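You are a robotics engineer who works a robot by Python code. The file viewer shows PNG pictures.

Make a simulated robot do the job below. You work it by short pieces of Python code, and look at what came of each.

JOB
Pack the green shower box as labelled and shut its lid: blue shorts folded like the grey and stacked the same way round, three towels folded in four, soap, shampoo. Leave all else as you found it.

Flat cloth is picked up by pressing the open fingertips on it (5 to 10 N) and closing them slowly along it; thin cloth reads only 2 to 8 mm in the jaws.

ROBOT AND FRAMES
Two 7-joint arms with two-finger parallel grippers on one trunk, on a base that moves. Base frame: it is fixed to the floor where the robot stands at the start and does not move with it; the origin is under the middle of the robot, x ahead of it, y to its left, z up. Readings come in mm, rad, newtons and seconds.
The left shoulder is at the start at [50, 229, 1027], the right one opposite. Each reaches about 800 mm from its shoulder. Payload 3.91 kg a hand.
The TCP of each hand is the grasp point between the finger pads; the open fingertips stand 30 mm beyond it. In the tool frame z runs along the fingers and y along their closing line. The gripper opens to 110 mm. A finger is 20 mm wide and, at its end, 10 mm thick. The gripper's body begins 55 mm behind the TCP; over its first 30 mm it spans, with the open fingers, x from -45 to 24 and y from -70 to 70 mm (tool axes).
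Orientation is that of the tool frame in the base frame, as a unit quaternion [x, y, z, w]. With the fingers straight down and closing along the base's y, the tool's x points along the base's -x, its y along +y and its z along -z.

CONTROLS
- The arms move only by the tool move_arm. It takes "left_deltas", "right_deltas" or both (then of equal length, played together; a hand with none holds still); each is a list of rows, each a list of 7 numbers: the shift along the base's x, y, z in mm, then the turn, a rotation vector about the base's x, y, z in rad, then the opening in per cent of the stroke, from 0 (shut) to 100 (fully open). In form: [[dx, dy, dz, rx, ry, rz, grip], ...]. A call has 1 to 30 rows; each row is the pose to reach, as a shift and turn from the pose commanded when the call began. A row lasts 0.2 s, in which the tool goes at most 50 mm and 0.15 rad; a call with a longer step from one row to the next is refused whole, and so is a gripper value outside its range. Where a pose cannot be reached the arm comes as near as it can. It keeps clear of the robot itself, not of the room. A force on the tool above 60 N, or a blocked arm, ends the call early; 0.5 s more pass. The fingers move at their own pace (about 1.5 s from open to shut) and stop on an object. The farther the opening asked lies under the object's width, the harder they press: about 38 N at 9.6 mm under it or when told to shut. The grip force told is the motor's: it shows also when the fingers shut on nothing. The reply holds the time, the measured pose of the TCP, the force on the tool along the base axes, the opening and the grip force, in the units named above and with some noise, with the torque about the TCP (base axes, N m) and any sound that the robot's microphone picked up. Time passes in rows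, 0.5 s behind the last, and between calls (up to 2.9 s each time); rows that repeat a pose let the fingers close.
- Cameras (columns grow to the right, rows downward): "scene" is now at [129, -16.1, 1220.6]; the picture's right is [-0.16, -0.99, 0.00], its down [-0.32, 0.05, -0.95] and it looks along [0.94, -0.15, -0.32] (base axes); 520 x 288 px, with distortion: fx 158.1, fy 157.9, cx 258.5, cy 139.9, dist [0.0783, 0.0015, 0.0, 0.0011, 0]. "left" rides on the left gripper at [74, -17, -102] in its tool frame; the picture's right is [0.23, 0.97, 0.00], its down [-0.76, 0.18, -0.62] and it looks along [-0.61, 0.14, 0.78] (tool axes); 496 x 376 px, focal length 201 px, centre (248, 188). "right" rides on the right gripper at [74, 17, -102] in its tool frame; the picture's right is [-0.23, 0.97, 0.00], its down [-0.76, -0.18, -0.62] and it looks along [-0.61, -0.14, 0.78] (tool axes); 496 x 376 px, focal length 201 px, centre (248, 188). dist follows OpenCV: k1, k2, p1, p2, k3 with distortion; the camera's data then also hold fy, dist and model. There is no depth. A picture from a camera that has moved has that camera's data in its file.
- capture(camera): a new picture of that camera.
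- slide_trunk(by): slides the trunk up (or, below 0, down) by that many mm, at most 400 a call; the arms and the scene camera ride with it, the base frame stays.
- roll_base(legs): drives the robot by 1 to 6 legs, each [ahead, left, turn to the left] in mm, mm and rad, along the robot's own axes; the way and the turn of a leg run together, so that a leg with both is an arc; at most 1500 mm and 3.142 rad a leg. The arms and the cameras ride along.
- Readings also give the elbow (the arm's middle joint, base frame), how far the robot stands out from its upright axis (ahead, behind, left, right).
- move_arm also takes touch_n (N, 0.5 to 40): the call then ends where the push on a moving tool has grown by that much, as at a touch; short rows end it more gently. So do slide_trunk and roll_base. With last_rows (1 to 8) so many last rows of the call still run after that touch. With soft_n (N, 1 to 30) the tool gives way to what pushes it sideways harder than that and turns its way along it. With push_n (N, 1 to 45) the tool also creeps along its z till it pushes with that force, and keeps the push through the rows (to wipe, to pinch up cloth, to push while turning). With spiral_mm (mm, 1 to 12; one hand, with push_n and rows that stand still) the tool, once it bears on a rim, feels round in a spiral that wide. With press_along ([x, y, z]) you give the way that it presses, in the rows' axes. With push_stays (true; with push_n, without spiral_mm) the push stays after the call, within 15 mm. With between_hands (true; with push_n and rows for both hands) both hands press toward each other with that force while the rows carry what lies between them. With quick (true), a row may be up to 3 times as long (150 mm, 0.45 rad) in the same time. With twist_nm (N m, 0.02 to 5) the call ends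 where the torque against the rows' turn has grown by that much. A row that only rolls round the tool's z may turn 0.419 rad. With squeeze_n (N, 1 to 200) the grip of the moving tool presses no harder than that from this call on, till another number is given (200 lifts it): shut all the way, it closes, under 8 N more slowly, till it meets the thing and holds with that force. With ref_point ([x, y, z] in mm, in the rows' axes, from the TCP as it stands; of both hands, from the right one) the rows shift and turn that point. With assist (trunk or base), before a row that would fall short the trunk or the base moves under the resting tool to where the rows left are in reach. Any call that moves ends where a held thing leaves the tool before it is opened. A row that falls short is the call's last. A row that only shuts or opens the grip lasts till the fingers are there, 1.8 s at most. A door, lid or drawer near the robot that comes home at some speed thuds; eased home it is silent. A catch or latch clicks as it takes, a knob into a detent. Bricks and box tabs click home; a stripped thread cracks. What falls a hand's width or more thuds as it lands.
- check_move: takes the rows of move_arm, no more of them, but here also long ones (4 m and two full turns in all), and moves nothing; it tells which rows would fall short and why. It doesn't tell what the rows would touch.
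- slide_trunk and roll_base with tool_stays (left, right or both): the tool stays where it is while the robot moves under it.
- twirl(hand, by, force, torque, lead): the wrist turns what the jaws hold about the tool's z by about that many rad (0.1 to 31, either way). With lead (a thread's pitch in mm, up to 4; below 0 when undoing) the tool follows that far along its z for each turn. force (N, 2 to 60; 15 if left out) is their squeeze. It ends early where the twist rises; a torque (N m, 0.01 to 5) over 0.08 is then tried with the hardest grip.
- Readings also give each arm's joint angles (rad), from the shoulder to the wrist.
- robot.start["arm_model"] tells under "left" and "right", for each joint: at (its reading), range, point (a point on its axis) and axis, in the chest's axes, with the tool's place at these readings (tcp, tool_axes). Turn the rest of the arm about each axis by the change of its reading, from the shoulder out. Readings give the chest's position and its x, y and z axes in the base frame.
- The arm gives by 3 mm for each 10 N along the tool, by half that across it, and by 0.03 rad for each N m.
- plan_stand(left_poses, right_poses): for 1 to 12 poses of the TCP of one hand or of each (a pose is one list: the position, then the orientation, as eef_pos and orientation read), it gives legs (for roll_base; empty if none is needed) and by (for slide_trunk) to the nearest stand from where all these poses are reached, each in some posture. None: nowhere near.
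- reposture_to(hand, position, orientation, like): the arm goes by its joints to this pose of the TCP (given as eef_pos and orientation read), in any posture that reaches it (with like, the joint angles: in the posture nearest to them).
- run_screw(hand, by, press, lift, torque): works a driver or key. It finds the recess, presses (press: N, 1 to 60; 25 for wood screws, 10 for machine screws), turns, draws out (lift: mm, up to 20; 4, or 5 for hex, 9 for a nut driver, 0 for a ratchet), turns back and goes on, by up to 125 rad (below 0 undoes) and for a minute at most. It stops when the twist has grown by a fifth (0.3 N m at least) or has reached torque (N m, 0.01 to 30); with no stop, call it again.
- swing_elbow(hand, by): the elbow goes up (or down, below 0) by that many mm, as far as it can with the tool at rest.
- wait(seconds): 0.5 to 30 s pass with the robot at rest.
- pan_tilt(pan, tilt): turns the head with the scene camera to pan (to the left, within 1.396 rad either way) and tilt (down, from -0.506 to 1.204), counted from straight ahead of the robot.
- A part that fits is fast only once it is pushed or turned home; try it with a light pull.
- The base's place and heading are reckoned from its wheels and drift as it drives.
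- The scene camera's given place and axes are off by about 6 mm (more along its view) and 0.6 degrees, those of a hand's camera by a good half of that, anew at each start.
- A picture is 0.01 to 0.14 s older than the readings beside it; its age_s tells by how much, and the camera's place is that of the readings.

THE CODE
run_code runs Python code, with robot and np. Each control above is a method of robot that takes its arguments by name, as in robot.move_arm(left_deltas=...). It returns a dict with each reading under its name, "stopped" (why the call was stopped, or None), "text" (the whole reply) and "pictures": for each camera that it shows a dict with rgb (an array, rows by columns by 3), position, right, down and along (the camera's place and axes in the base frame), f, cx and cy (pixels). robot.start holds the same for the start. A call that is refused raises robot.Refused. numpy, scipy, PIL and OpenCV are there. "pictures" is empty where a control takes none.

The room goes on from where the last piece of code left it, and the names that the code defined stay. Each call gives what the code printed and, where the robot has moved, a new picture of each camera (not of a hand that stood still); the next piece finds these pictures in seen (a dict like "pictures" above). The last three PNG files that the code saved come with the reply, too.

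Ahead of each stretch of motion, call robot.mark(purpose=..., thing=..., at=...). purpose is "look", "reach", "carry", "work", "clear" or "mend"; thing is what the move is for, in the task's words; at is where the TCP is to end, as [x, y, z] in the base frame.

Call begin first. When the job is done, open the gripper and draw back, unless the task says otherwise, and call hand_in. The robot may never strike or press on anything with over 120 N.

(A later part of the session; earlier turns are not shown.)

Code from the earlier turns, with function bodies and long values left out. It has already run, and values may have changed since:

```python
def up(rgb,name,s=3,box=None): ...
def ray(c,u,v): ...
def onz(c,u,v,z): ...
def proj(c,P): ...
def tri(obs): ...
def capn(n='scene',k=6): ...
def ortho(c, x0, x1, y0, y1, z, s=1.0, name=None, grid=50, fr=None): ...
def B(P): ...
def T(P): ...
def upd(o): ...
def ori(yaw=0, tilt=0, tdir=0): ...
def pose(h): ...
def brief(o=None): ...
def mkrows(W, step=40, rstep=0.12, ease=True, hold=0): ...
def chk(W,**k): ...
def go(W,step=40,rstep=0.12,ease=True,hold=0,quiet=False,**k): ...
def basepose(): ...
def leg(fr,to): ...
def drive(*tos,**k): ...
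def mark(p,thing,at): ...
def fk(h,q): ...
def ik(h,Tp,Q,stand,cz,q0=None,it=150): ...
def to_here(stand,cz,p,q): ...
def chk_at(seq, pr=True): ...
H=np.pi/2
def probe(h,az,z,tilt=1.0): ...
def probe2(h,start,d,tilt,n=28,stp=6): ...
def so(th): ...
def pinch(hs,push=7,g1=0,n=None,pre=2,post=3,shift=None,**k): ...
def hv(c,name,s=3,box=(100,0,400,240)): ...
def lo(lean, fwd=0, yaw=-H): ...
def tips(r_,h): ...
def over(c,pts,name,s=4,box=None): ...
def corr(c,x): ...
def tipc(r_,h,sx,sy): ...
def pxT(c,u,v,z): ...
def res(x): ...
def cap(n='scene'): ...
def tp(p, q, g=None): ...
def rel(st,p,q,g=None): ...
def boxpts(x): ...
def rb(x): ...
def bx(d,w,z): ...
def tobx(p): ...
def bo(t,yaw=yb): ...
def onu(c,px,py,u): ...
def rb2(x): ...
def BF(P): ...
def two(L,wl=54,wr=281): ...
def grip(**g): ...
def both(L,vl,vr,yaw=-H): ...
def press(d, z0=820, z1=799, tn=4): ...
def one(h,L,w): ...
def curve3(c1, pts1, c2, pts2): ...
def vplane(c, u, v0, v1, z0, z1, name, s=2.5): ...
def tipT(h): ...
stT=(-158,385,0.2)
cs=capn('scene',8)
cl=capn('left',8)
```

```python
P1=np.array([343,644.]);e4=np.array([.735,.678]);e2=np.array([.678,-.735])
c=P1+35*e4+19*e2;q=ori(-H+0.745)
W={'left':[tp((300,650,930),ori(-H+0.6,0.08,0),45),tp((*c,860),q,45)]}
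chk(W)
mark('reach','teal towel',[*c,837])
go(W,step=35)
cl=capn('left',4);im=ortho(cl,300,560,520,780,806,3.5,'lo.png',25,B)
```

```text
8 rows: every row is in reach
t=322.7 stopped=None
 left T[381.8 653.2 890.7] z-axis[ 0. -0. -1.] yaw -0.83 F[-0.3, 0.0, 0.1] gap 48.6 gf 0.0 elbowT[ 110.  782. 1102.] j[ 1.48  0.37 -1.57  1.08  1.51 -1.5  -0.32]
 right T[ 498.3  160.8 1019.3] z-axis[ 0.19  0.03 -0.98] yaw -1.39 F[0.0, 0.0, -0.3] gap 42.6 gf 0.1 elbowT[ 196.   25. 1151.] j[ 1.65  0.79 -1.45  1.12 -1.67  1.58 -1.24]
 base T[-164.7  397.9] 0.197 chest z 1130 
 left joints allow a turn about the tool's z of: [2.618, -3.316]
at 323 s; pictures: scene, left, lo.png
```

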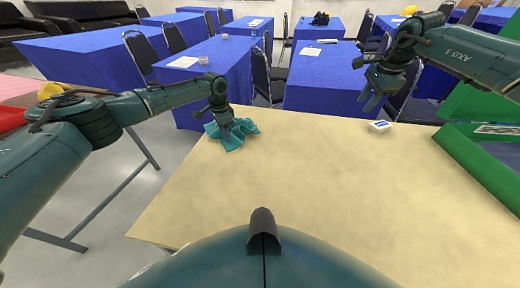

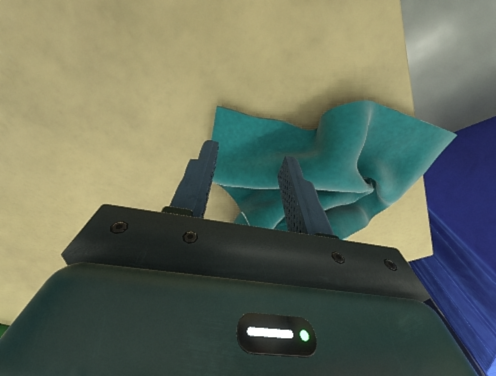

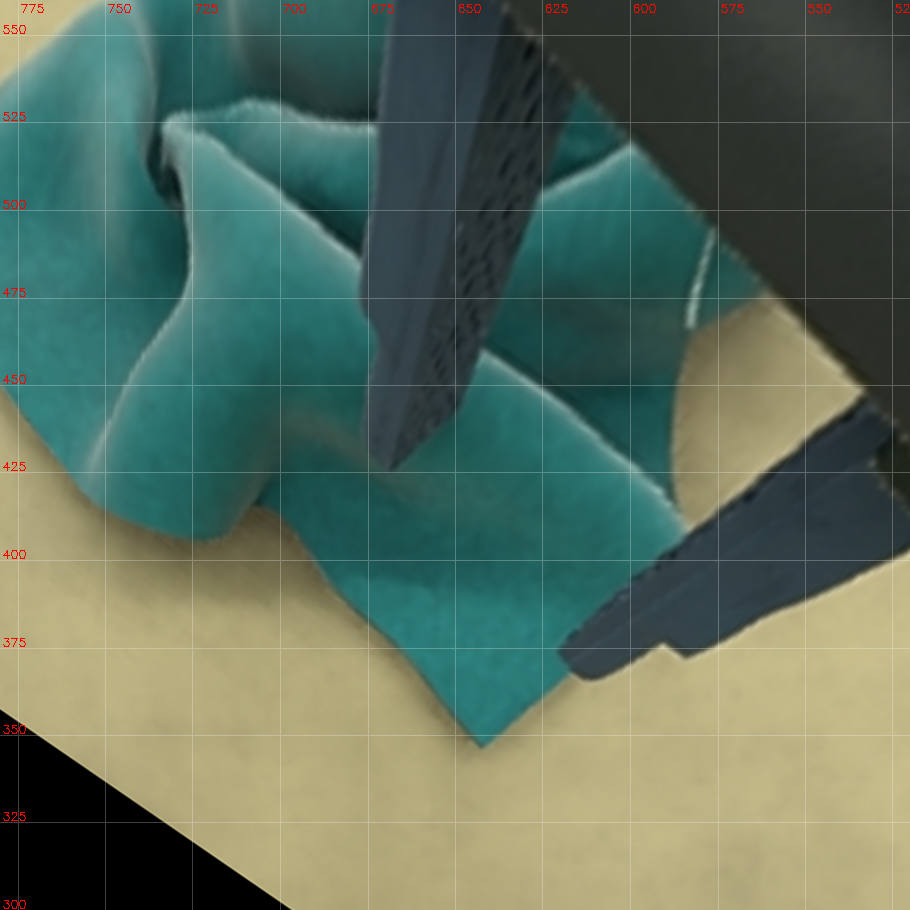

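```python
P1=np.array([346.5,642.5]);c=P1+35*e4+19*e2
press({'left':(*c,q)},z0=820)
print(tipT('left'))
mark('work','teal towel',[*c,837])
pinch(['left'],push=8,n=12)
print(tipT('left'))
hv(cap('left'),'l.png',3,(150,50,450,290))
```

```text
[385.3363931  652.58815241 809.00060006]
t=335.2 stopped=None
 left T[385.8 652.  837.8] z-axis[-0. -0. -1.] yaw -0.82 F[-2.4, -0.8, 9.1] gap 4.2 gf 37.9 elbowT[ 113.  769. 1077.] j[ 1.4   0.33 -1.6   0.98  1.48 -1.41 -0.35]
 right T[ 497.6  160.4 1019.9] z-axis[ 0.19  0.03 -0.98] yaw -1.39 F[0.0, -0.4, -0.5] gap 42.6 gf 0.0 elbowT[ 196.   25. 1151.] j[ 1.65  0.79 -1.45  1.12 -1.67  1.58 -1.24]
 base T[-164.7  397.9] 0.197 chest z 1130 
 left_mean force: [-0.87, 0.27, 7.64] | right_mean force: [0.11, -0.24, -0.46] | left joints allow a turn about the tool's z of: [2.618, -3.316]
[385.74924196 651.95730243 807.80006001]
at 335 s; pictures: scene, left, l.png
```

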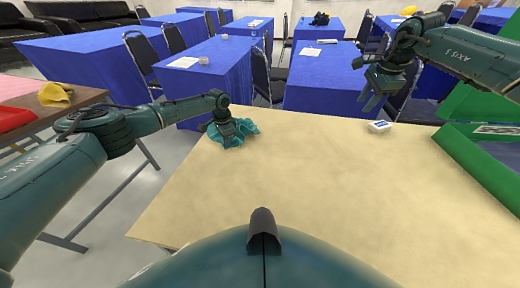

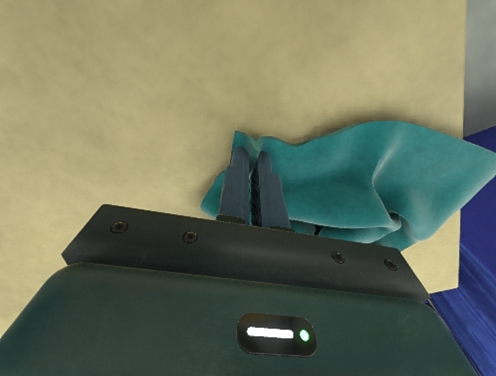

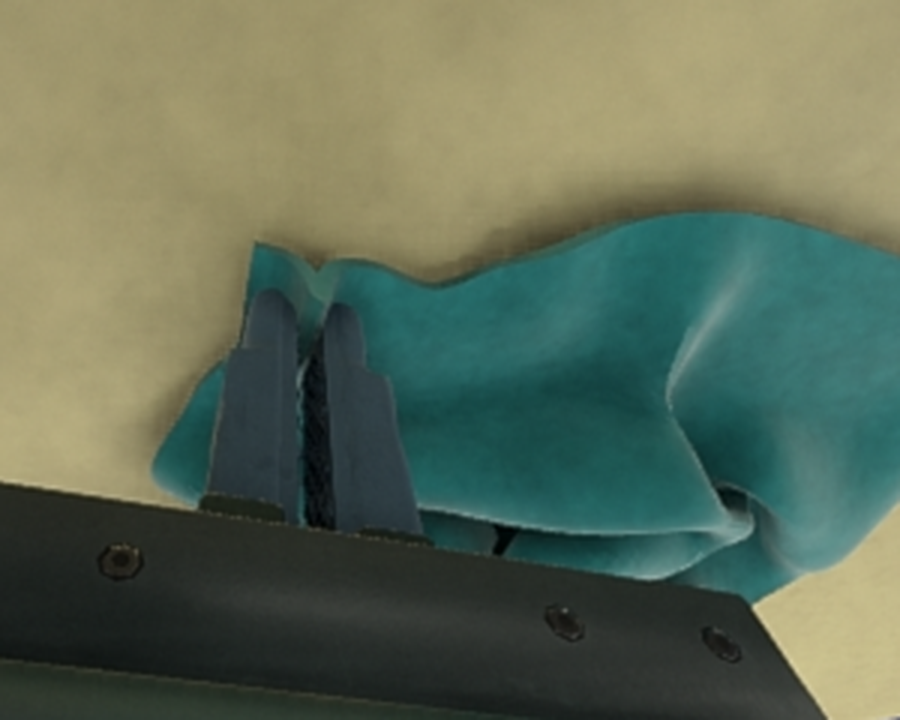

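```python
W={'left':[tp((370,645,840),q),tp((240,590,880),q),tp((115,545,900),q)]}
chk(W)
mark('work','teal towel',[115,545,930])
go(W,step=25)
cs=capn('scene',8);up(cs['rgb'],'s.png',5,(130,70,330,230))
ortho(cs,50,700,300,830,806,1.6,'so.png',50,B)
up(capn('left')['rgb'],'l.png',2)
```

```text
9 rows: every row is in reach
t=339.1 stopped=None
 left T[114.5 545.5 924. ] z-axis[ 0.    0.01 -1.  ] yaw -0.82 F[0.0, -0.2, 0.0] gap 4.2 gf 37.8 elbowT[  68.  841. 1111.] j[ 1.5   0.61 -1.56  2.29  1.51 -1.59  0.66]
 right T[ 498.4  160.8 1019.5] z-axis[ 0.19  0.03 -0.98] yaw -1.39 F[0.4, -0.2, -0.4] gap 42.6 gf 0.0 elbowT[ 196.   25. 1151.] j[ 1.65  0.79 -1.45  1.12 -1.67  1.58 -1.24]
 base T[-164.7  397.9] 0.197 chest z 1130 
 left joints allow a turn about the tool's z of: [3.665, -2.269]
at 339 s; pictures: scene, left, s.png, so.png, l.png
```

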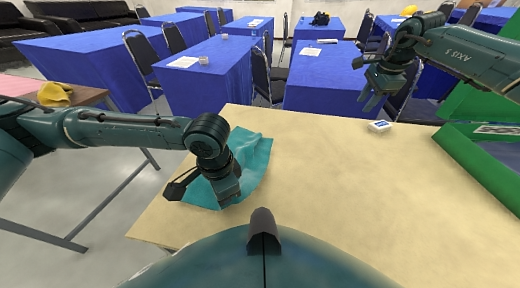

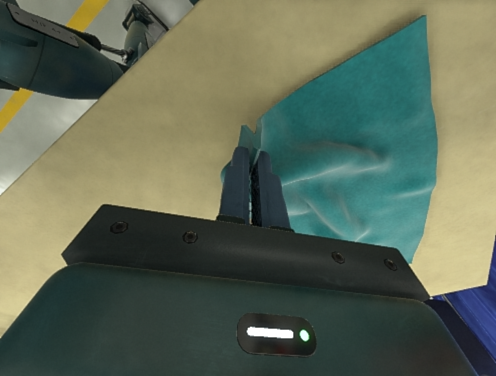

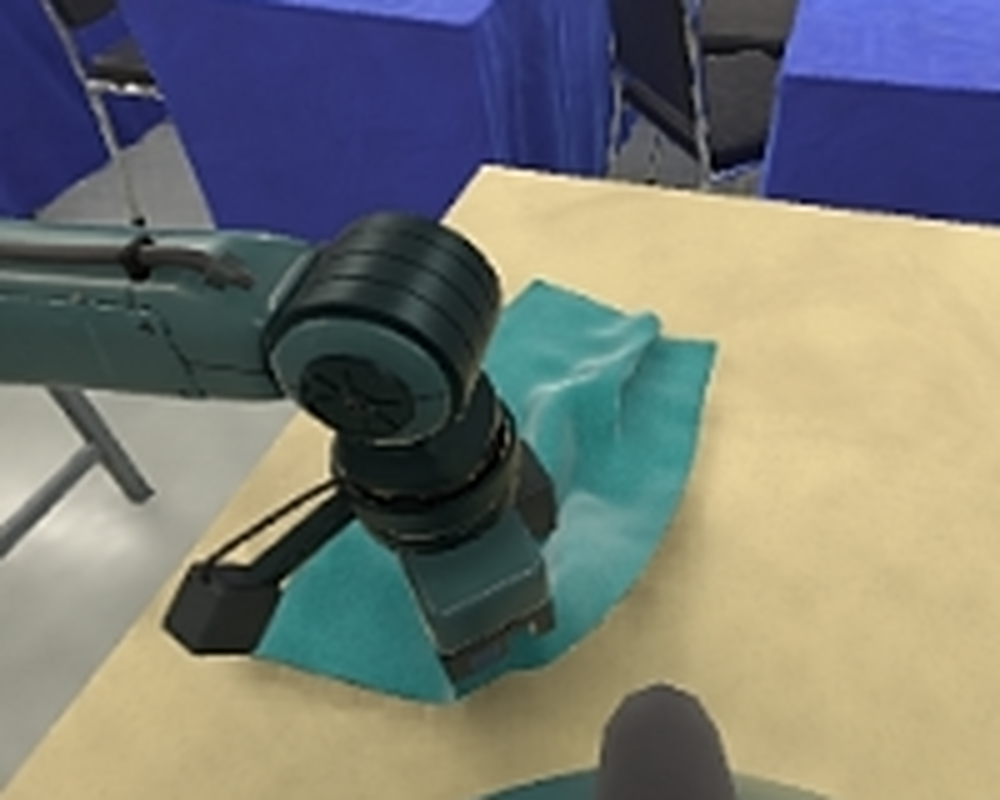

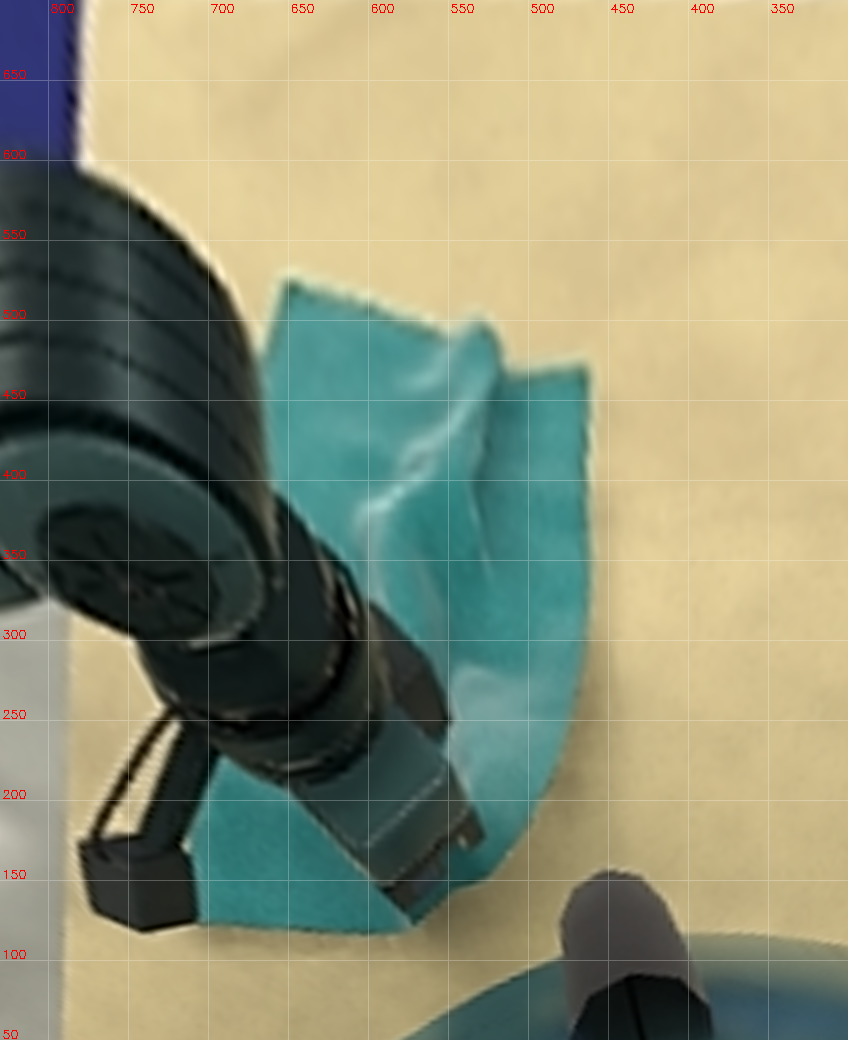

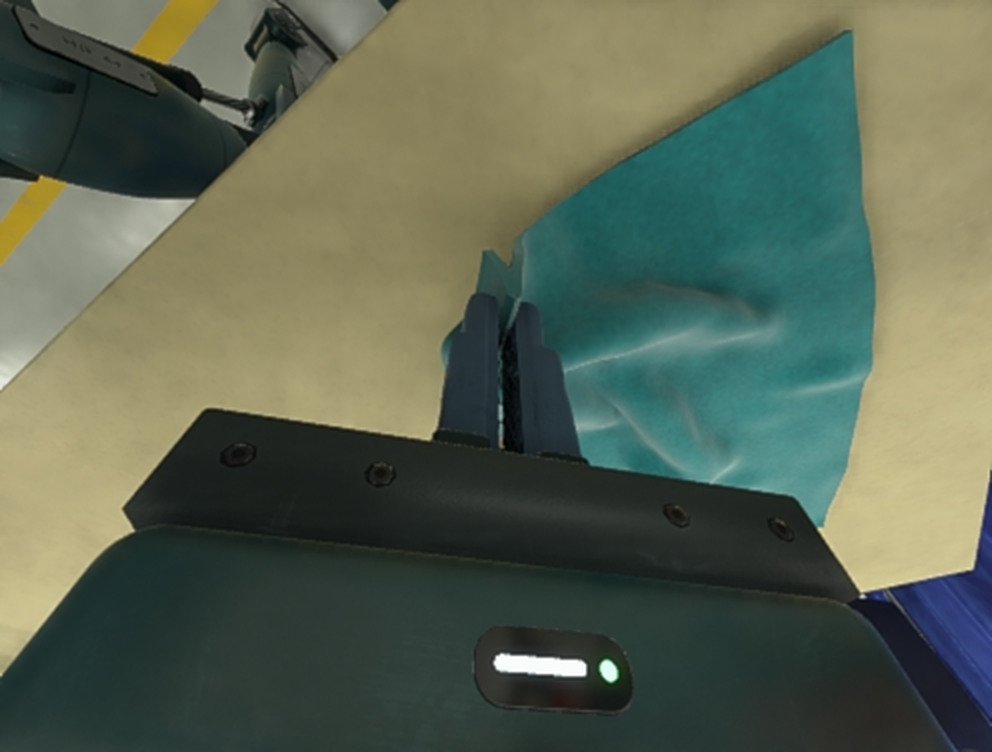

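```python
qr=ori(0.03,0.15,0.03)
for t in (0,0.08,0.15): print(t,chk_at([(basepose(),1130,{'right':tp((450,494,806),ori(0.03,t,0.03))[:2]})],pr=False)[:100])
W={'right':[tp((470,340,960),ori(-0.6,0.18,0.1),42),tp((450,492,875),qr,42)]}
chk(W)
```

```text
0 right hand would fall short: row 1 (row 1: joint 4 at its end (1 is at the shoulder); short by 5.0 m
0.08 every row is in reach
0.15 every row is in reach
13 rows: every row is in reach
at 339 s; pictures: scene
```

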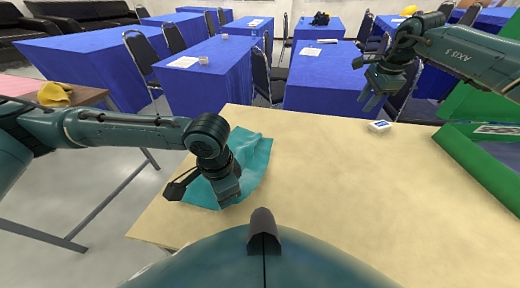

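```python
qr=ori(0.03,0.1,0.03)
W={'right':[tp((470,340,960),ori(-0.6,0.18,0.1),42),tp((450,492,870),qr,42)]}
mark('reach','teal towel',[447,494,837])
go(W,step=35)
cr=capn('right',4);ortho(cr,330,560,400,680,806,3.5,'ro.png',25,B);up(cr['rgb'],'r.png',2)
```

```text
t=342.2 stopped=None
 left T[114.6 545.4 924. ] z-axis[ 0.    0.01 -1.  ] yaw -0.82 F[-0.2, -0.1, 0.1] gap 4.2 gf 38.6 elbowT[  68.  841. 1111.] j[ 1.5   0.61 -1.56  2.29  1.51 -1.59  0.66]
 right T[447.2 492.  899.2] z-axis[ 0.1   0.01 -0.99] yaw 0.03 F[0.4, -0.3, -0.1] gap 45.4 gf 0.0 elbowT[ 228.  268. 1105.] j[ 1.49 -0.01 -1.56  0.69 -1.71  1.45 -2.26]
 base T[-164.7  397.9] 0.197 chest z 1130 
 right joints allow a turn about the tool's z of: [5.236, -0.698]
at 342 s; pictures: scene, right, ro.png, r.png
```

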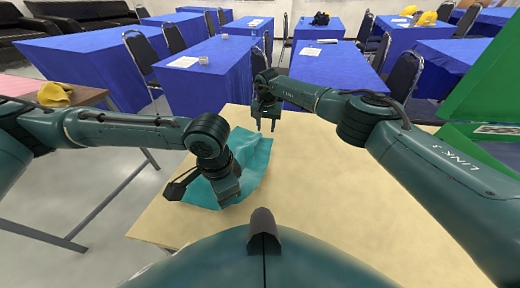

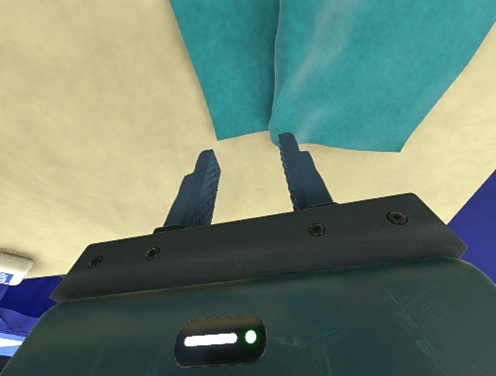

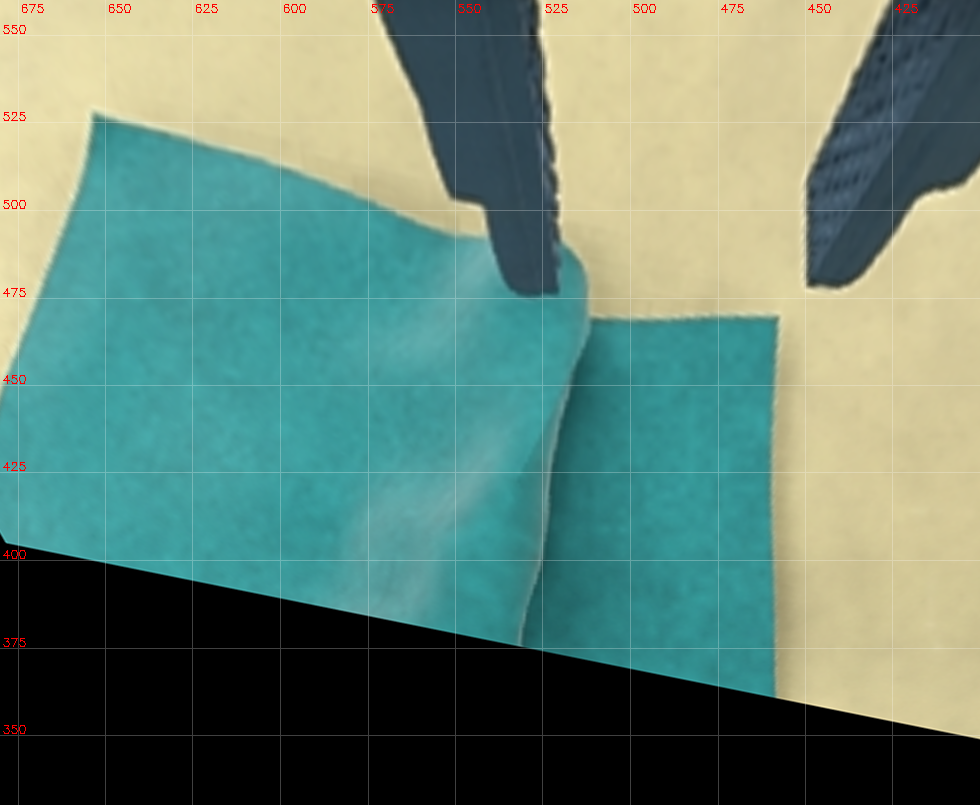

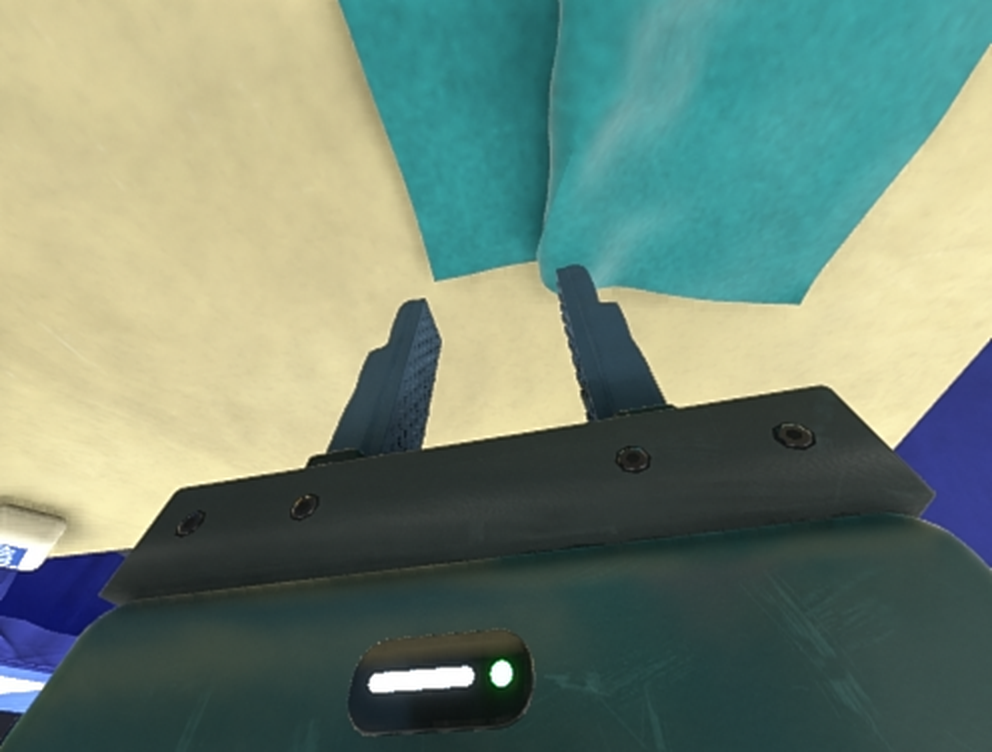

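```python
qr=ori(0.0,0.08,0.0)
go({'right':[tp((450,482,835),qr),tp((450,483,817),qr),tp((450,491,814),qr)]},step=15,quiet=True)
o=go({'right':[tp((450,491,799),qr)]},step=5,ease=False,touch_n=4,quiet=True)
print(tipT('right'))
mark('work','teal towel',[447,491,837])
pinch(['right'],push=8,n=11)
print(tipT('right'))
hv(cap('right'),'r.png',3,(100,0,400,240))
```

```text
[449.76214138 491.27580534 811.1959954 ]
t=354.2 stopped=None
 left T[114.  545.5 924.2] z-axis[ 0.    0.01 -1.  ] yaw -0.82 F[0.0, 0.0, -0.1] gap 4.2 gf 38.2 elbowT[  68.  841. 1111.] j[ 1.5   0.61 -1.56  2.29  1.51 -1.59  0.66]
 right T[447.8 492.  838.9] z-axis[ 0.08 -0.   -1.  ] yaw 0.00 F[1.1, 0.8, 7.2] gap 5.1 gf 5.0 elbowT[ 217.  289. 1075.] j[ 1.4  -0.09 -1.59  0.53 -1.72  1.36 -2.31]
 base T[-164.7  397.9] 0.197 chest z 1130 
 left_mean force: [-0.05, -0.11, -0.03] | right_mean force: [-0.23, 0.41, 7.66] | right joints allow a turn about the tool's z of: [5.236, -0.698]
[450.29499652 491.99297226 809.00175874]
at 354 s; pictures: scene, right, r.png
```

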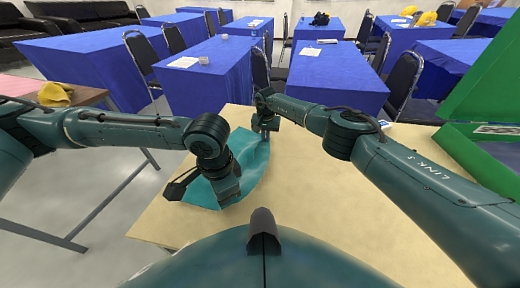

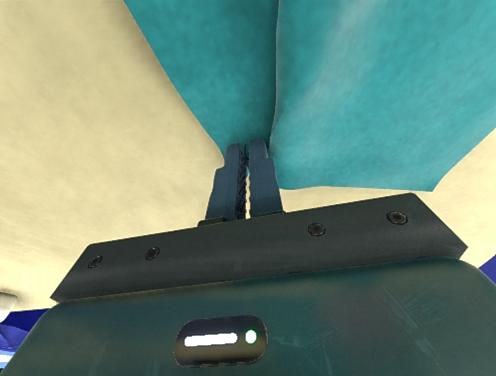

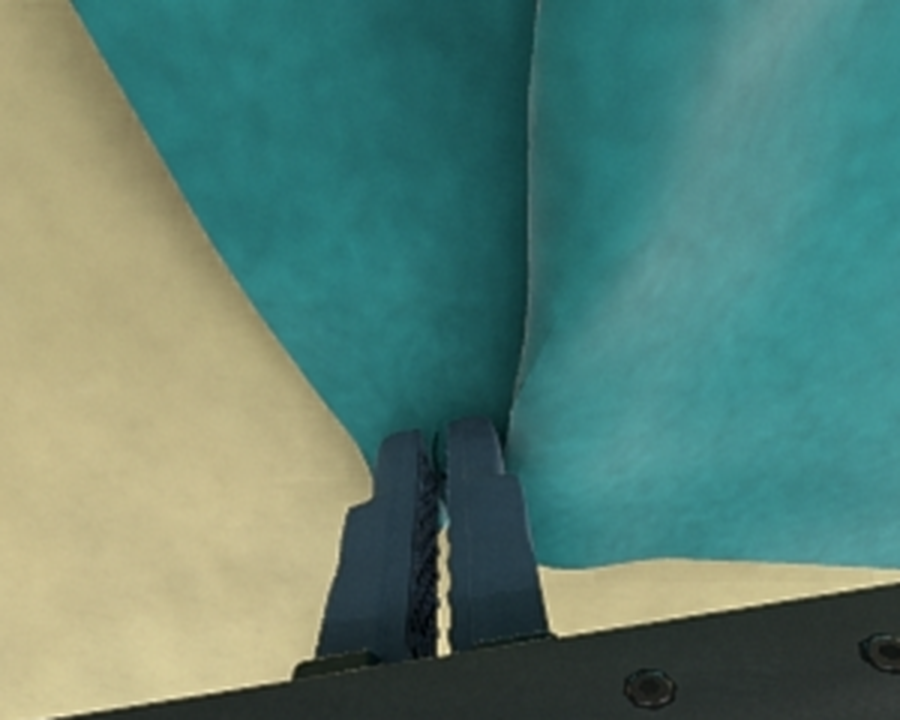

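```python
W={'left':[tp((118,548,915),q),tp((135,565,985),ori(-H+0.55)),tp((170,585,1060),ori(-H+0.25,0.05,0)),tp((200,592,1085),ori(-H,0.1,0))],
   'right':[tp((448,488,875),qr),tp((440,395,985),ori(-0.45,0.1,0)),tp((345,282,1060),ori(-1.0,0.1,0)),tp((200,232,1085),ori(-H,0.1,0))]}
chk(W)
mark('work','teal towel',[197,232,1115])
go(W,step=28,rstep=0.1)
cs=capn('scene');up(cs['rgb'],'s.png',2.5)
vplane(cs,200,150,680,780,1160,'v.png',2)
```

```text
16 rows: every row is in reach
t=359.1 stopped=None
 left T[ 197.9  592.3 1114.9] z-axis[ 0.1  0.  -1. ] yaw -1.57 F[-0.4, -0.4, 0.0] gap 4.2 gf 37.7 elbowT[  48.  847. 1213.] j[ 1.88  0.64 -1.35  1.92  1.86 -1.81 -0.44]
 right T[ 196.7  230.4 1110.6] z-axis[ 0.1  0.  -1. ] yaw -1.58 F[0.1, 0.0, -0.6] gap 2.6 gf 37.7 elbowT[ 128.  -47. 1195.] j[ 1.96  1.08 -1.34  2.23 -1.16  1.88 -0.14]
 base T[-164.7  397.9] 0.197 chest z 1130 
 left joints allow a turn about the tool's z of: [2.618, -4.014] | right joints allow a turn about the tool's z of: [3.142, -2.793]
at 359 s; pictures: scene, right, left, s.png, v.png
```

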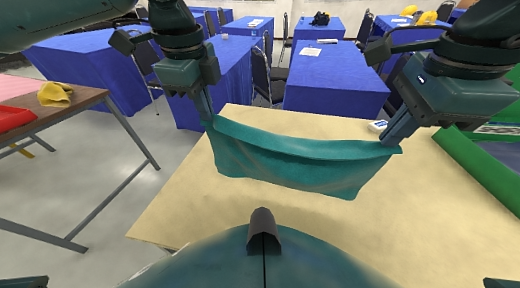

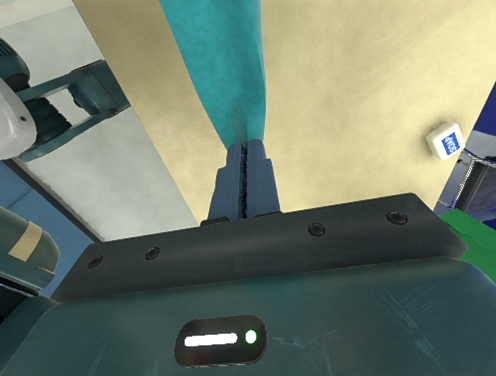

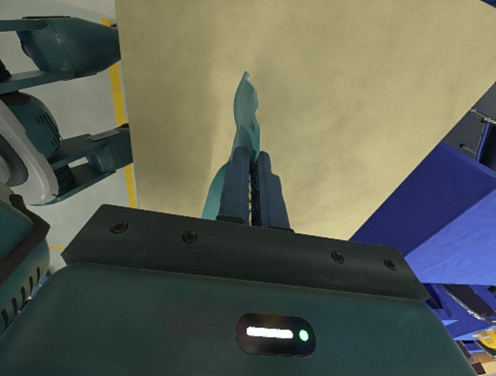

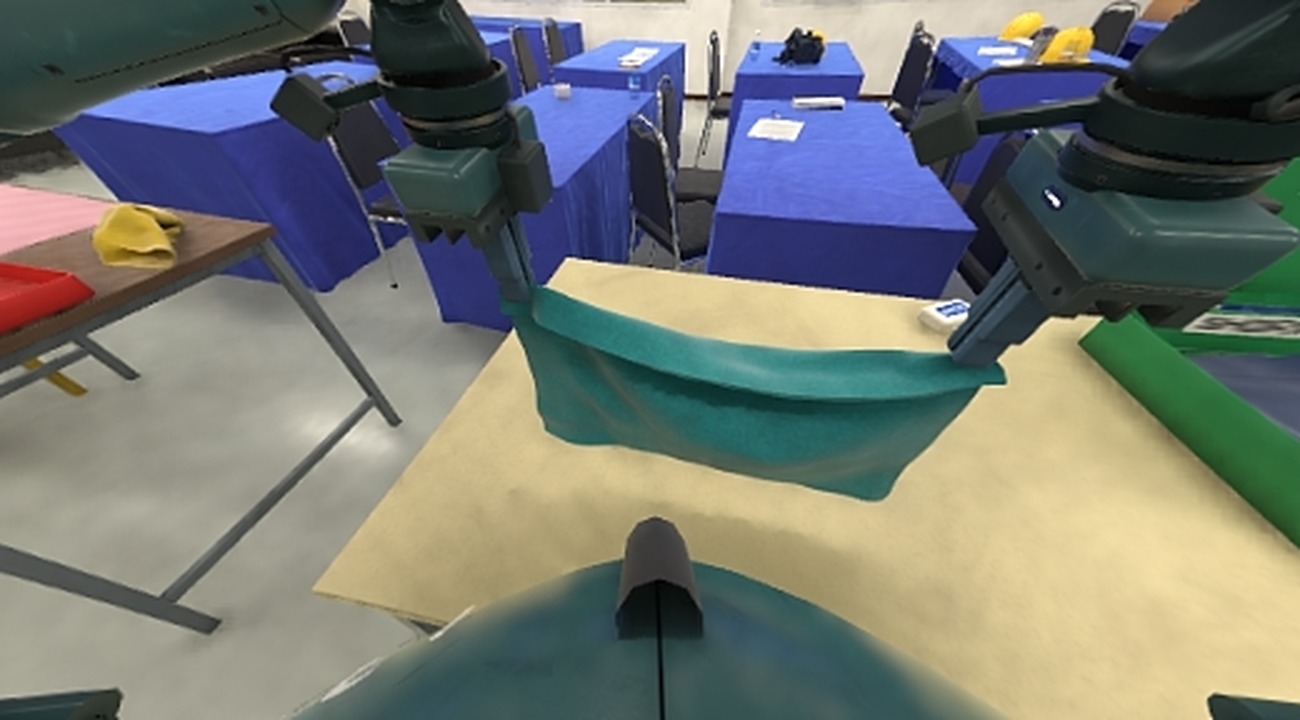

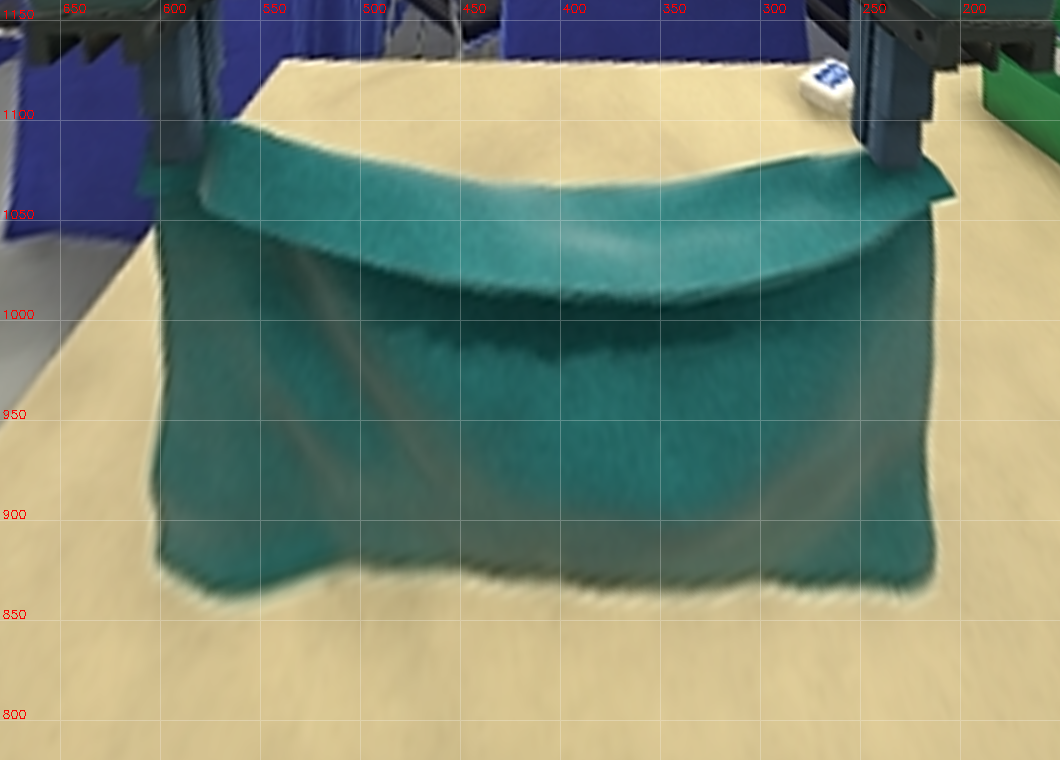

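```python
L=[(380,1080,0.4),(445,1055,0.55),(445,1018,0.55),(410,1000,0.5),(310,910,0.25),(225,868,-0.1)]
W=both(L,594,228)
chk(W)
mark('work','teal towel',[228,594,898])
go(W,step=25)
cs=capn('scene');up(cs['rgb'],'s.png',4,(130,80,430,260))
hv(capn('left'),'l.png',3,(150,50,450,290));hv(capn('right'),'r.png',3,(100,0,400,240))
```

```text
15 rows: every row is in reach
t=365.7 stopped=None
 left T[227.8 594.2 898.6] z-axis[-0.1   0.   -0.99] yaw -1.57 F[0.1, -0.3, 0.2] gap 4.2 gf 38.0 elbowT[  71.  837. 1109.] j[ 1.5   0.59 -1.61  1.8   1.58 -1.56 -0.56]
 right T[228.1 227.9 897.7] z-axis[-0.1   0.   -0.99] yaw -1.56 F[0.5, -0.1, -0.4] gap 2.6 gf 37.7 elbowT[ 135.  -50. 1117.] j[ 1.5   1.11 -1.64  2.16 -1.58  1.5  -0.33]
 base T[-164.7  397.9] 0.197 chest z 1130 
 left joints allow a turn about the tool's z of: [2.443, -3.491] | right joints allow a turn about the tool's z of: [3.316, -2.618]
at 366 s; pictures: scene, right, left, s.png, l.png, r.png
```

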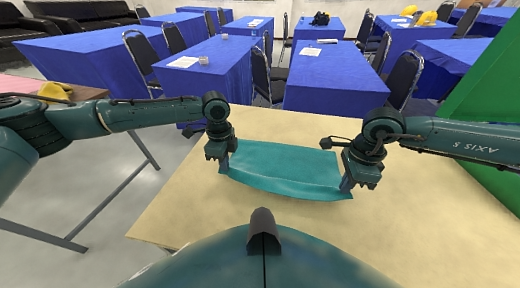

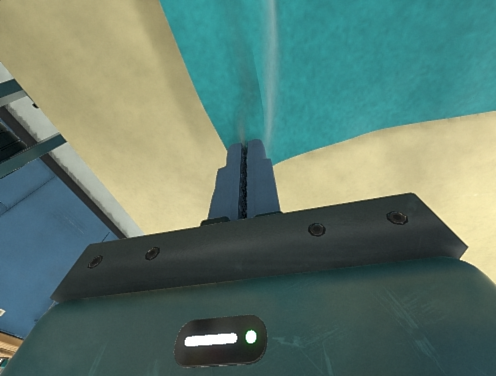

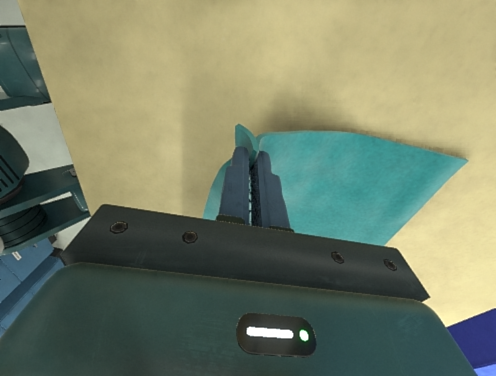

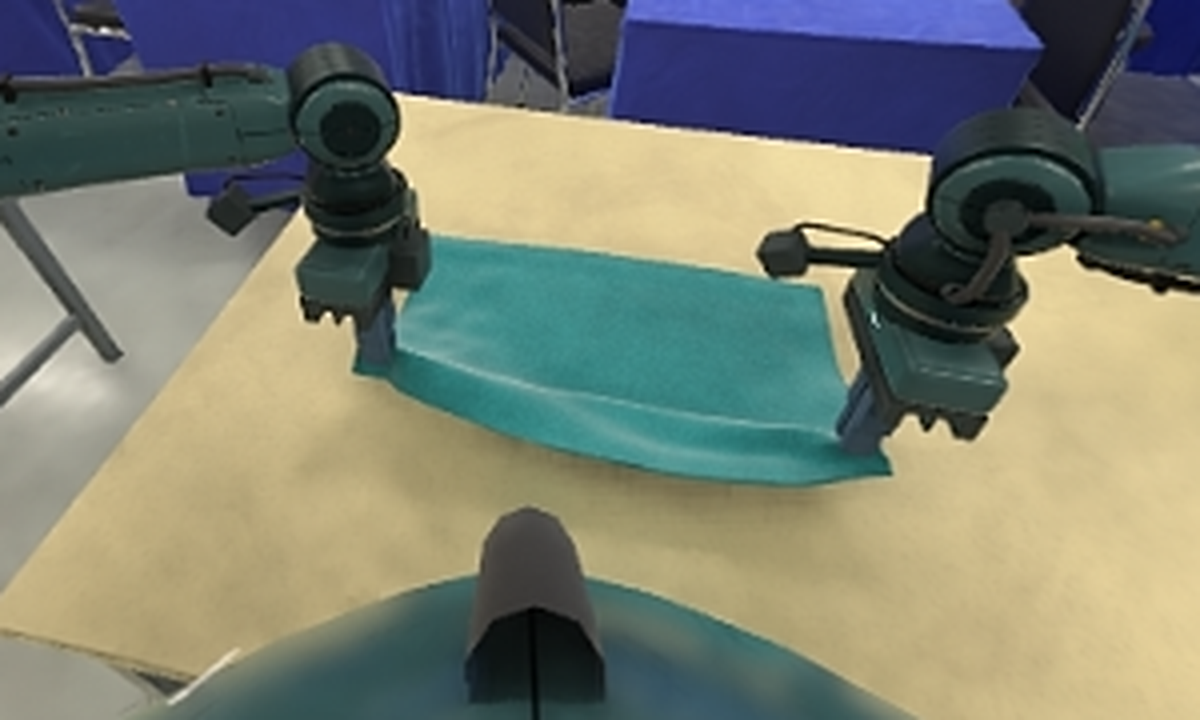

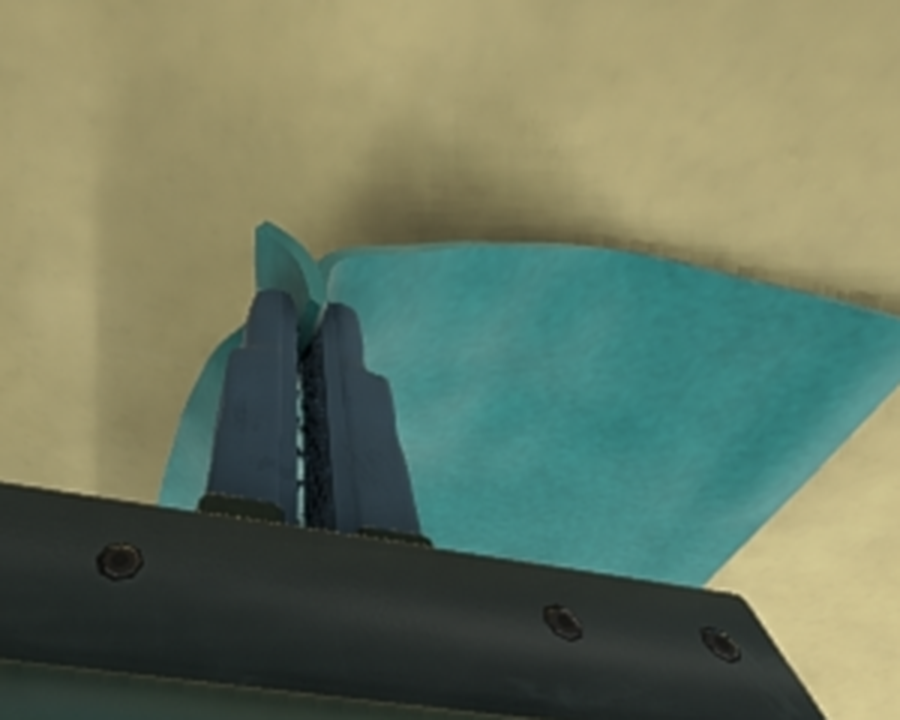

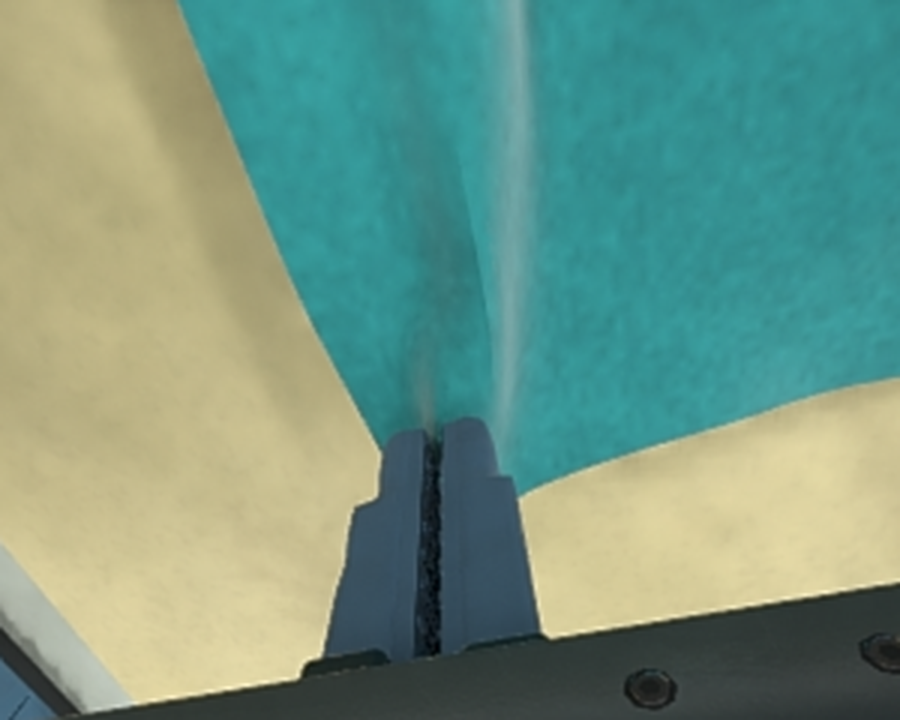

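```python
go(both([(210,842,-0.15),(212,815,-0.15)],594,228),step=12,quiet=True)
mark('clear','teal towel',[300,596,930])
grip(left=28,right=28)
W={'left':[tp((212,594,850),ori(-H,-0.1,0),38),tp((300,596,900),ori(-H),50)],
   'right':[tp((212,228,850),ori(-H,-0.1,0),38),tp((300,232,900),ori(-H),50)]}
mark('reach','teal towel',[300,596,930])
go(W,step=30)
cs=capn('scene');cl=capn('left');cr=capn('right')
ortho(cs,100,500,150,690,806,1.8,'so.png',50,B)
ortho(cl,100,500,430,690,806,2.2,'lo.png',50,B)
ortho(cr,100,500,140,400,806,2.2,'ro.png',50,B)
```

```text
t=370.1 stopped=None
 left T[300.3 595.6 930.2] z-axis[ 0.  0. -1.] yaw -1.57 F[-0.4, -0.1, 0.3] gap 53.4 gf 0.1 elbowT[  92.  813. 1123.] j[ 1.55  0.49 -1.57  1.56  1.55 -1.56 -0.7 ]
 right T[300.4 231.9 930.7] z-axis[-0.01  0.   -1.  ] yaw -1.57 F[-0.1, -0.3, -0.4] gap 53.4 gf 0.1 elbowT[ 155.  -31. 1128.] j[ 1.56  1.02 -1.59  1.95 -1.58  1.55 -0.44]
 base T[-164.7  397.9] 0.197 chest z 1130 
 left joints allow a turn about the tool's z of: [2.269, -3.665] | right joints allow a turn about the tool's z of: [3.316, -2.443]
at 370 s; pictures: scene, right, left, so.png, lo.png, ro.png
```

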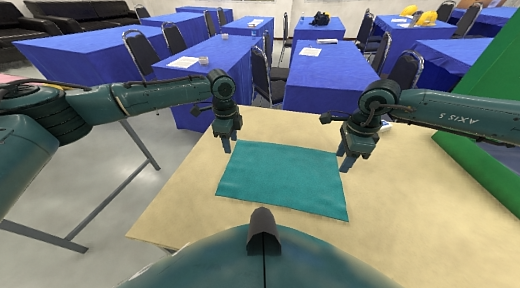

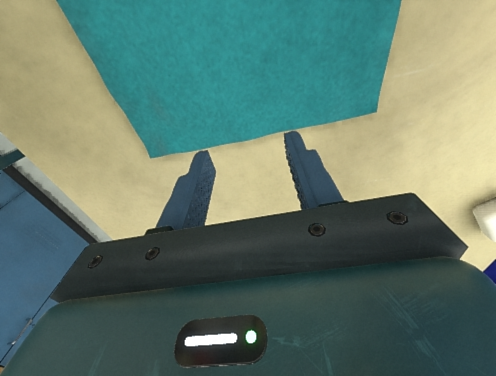

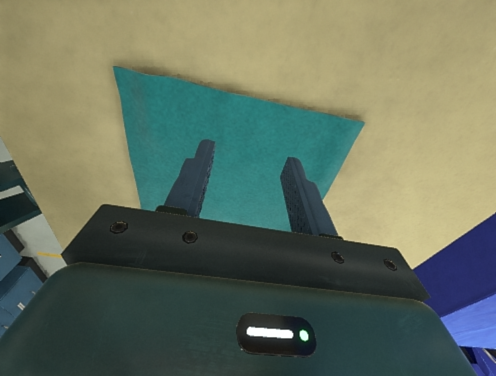

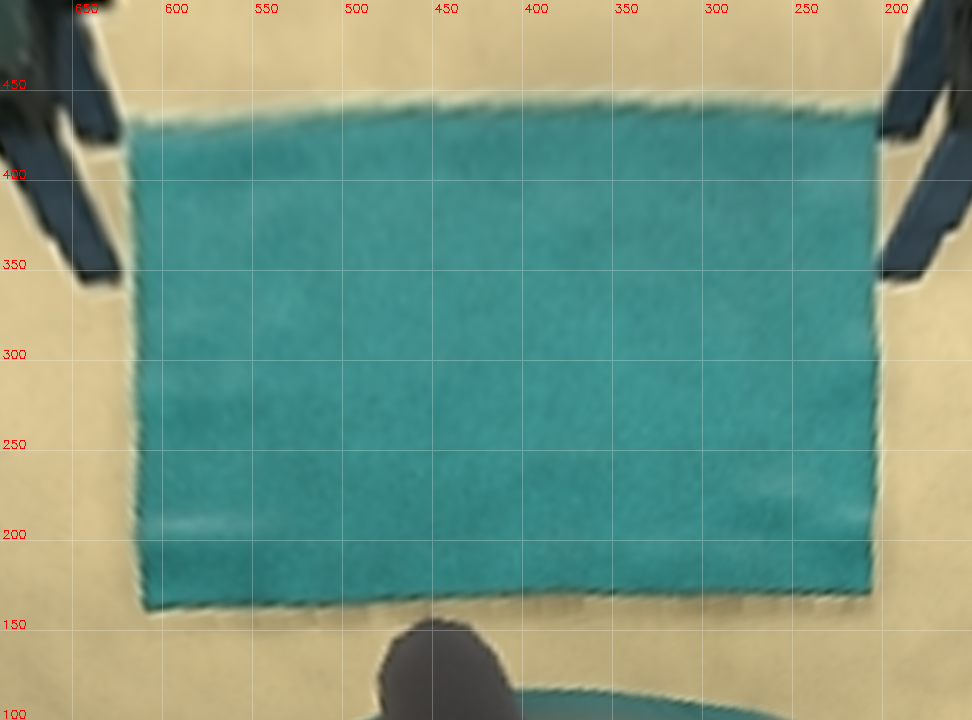

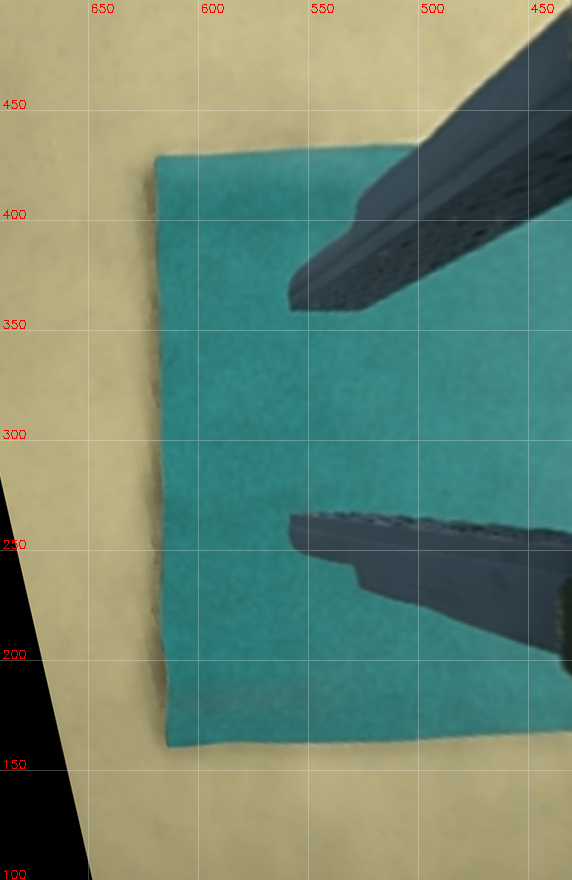

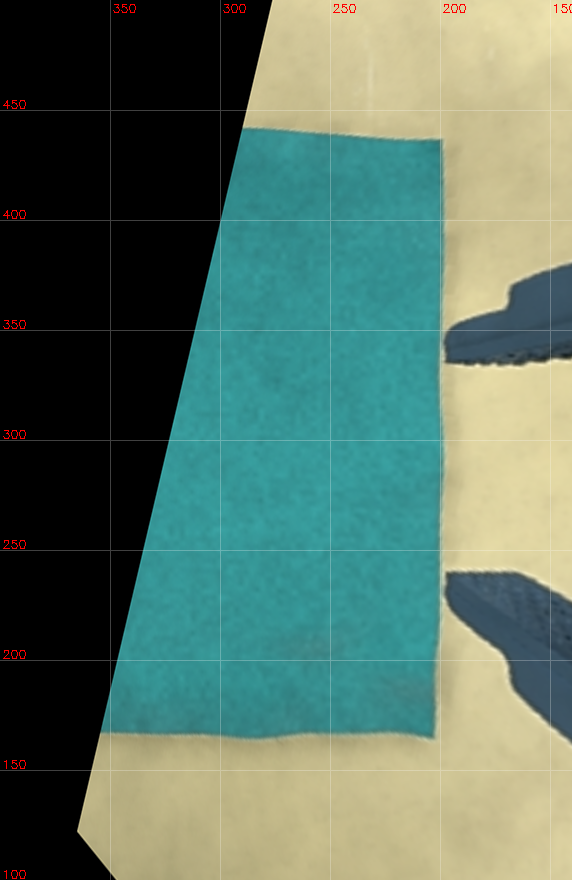

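```python
press({'left':(295.5,596,ori(-H+0.02)),'right':(301.5,221,ori(-H-0.01))},z0=818)
print(tipT('left'),tipT('right'))
mark('work','teal towel',[295,596,837])
pinch(['left','right'],push=8,n=12)
cl=cap('left');cr=cap('right')
ortho(cl,130,460,500,690,806,2.2,'lo.png',50,B)
ortho(cr,130,460,140,330,806,2.2,'ro.png',50,B)
```

```text
[295.40675441 596.00118525 808.70006004] [301.70485717 220.58467215 809.10005996]
t=378.3 stopped=None
 left T[295.3 595.6 837.7] z-axis[ 0.01 -0.01 -1.  ] yaw -1.55 F[-0.5, -0.1, 7.7] gap 4.5 gf 25.4 elbowT[  89.  809. 1081.] j[ 1.4   0.48 -1.66  1.52  1.43 -1.4  -0.68]
 right T[301.  221.  838.1] z-axis[ 0.01  0.01 -1.  ] yaw -1.58 F[-0.9, 0.8, 7.9] gap 4.2 gf 37.9 elbowT[ 152.  -32. 1098.] j[ 1.4   1.02 -1.7   1.9  -1.74  1.34 -0.46]
 base T[-164.7  397.9] 0.197 chest z 1130 
 left_mean force: [-0.39, -0.1, 7.53] | right_mean force: [-0.46, -0.22, 7.47] | left joints allow a turn about the tool's z of: [2.269, -3.665] | right joints allow a turn about the tool's z of: [3.491, -2.443]
at 378 s; pictures: scene, right, left, lo.png, ro.png
```

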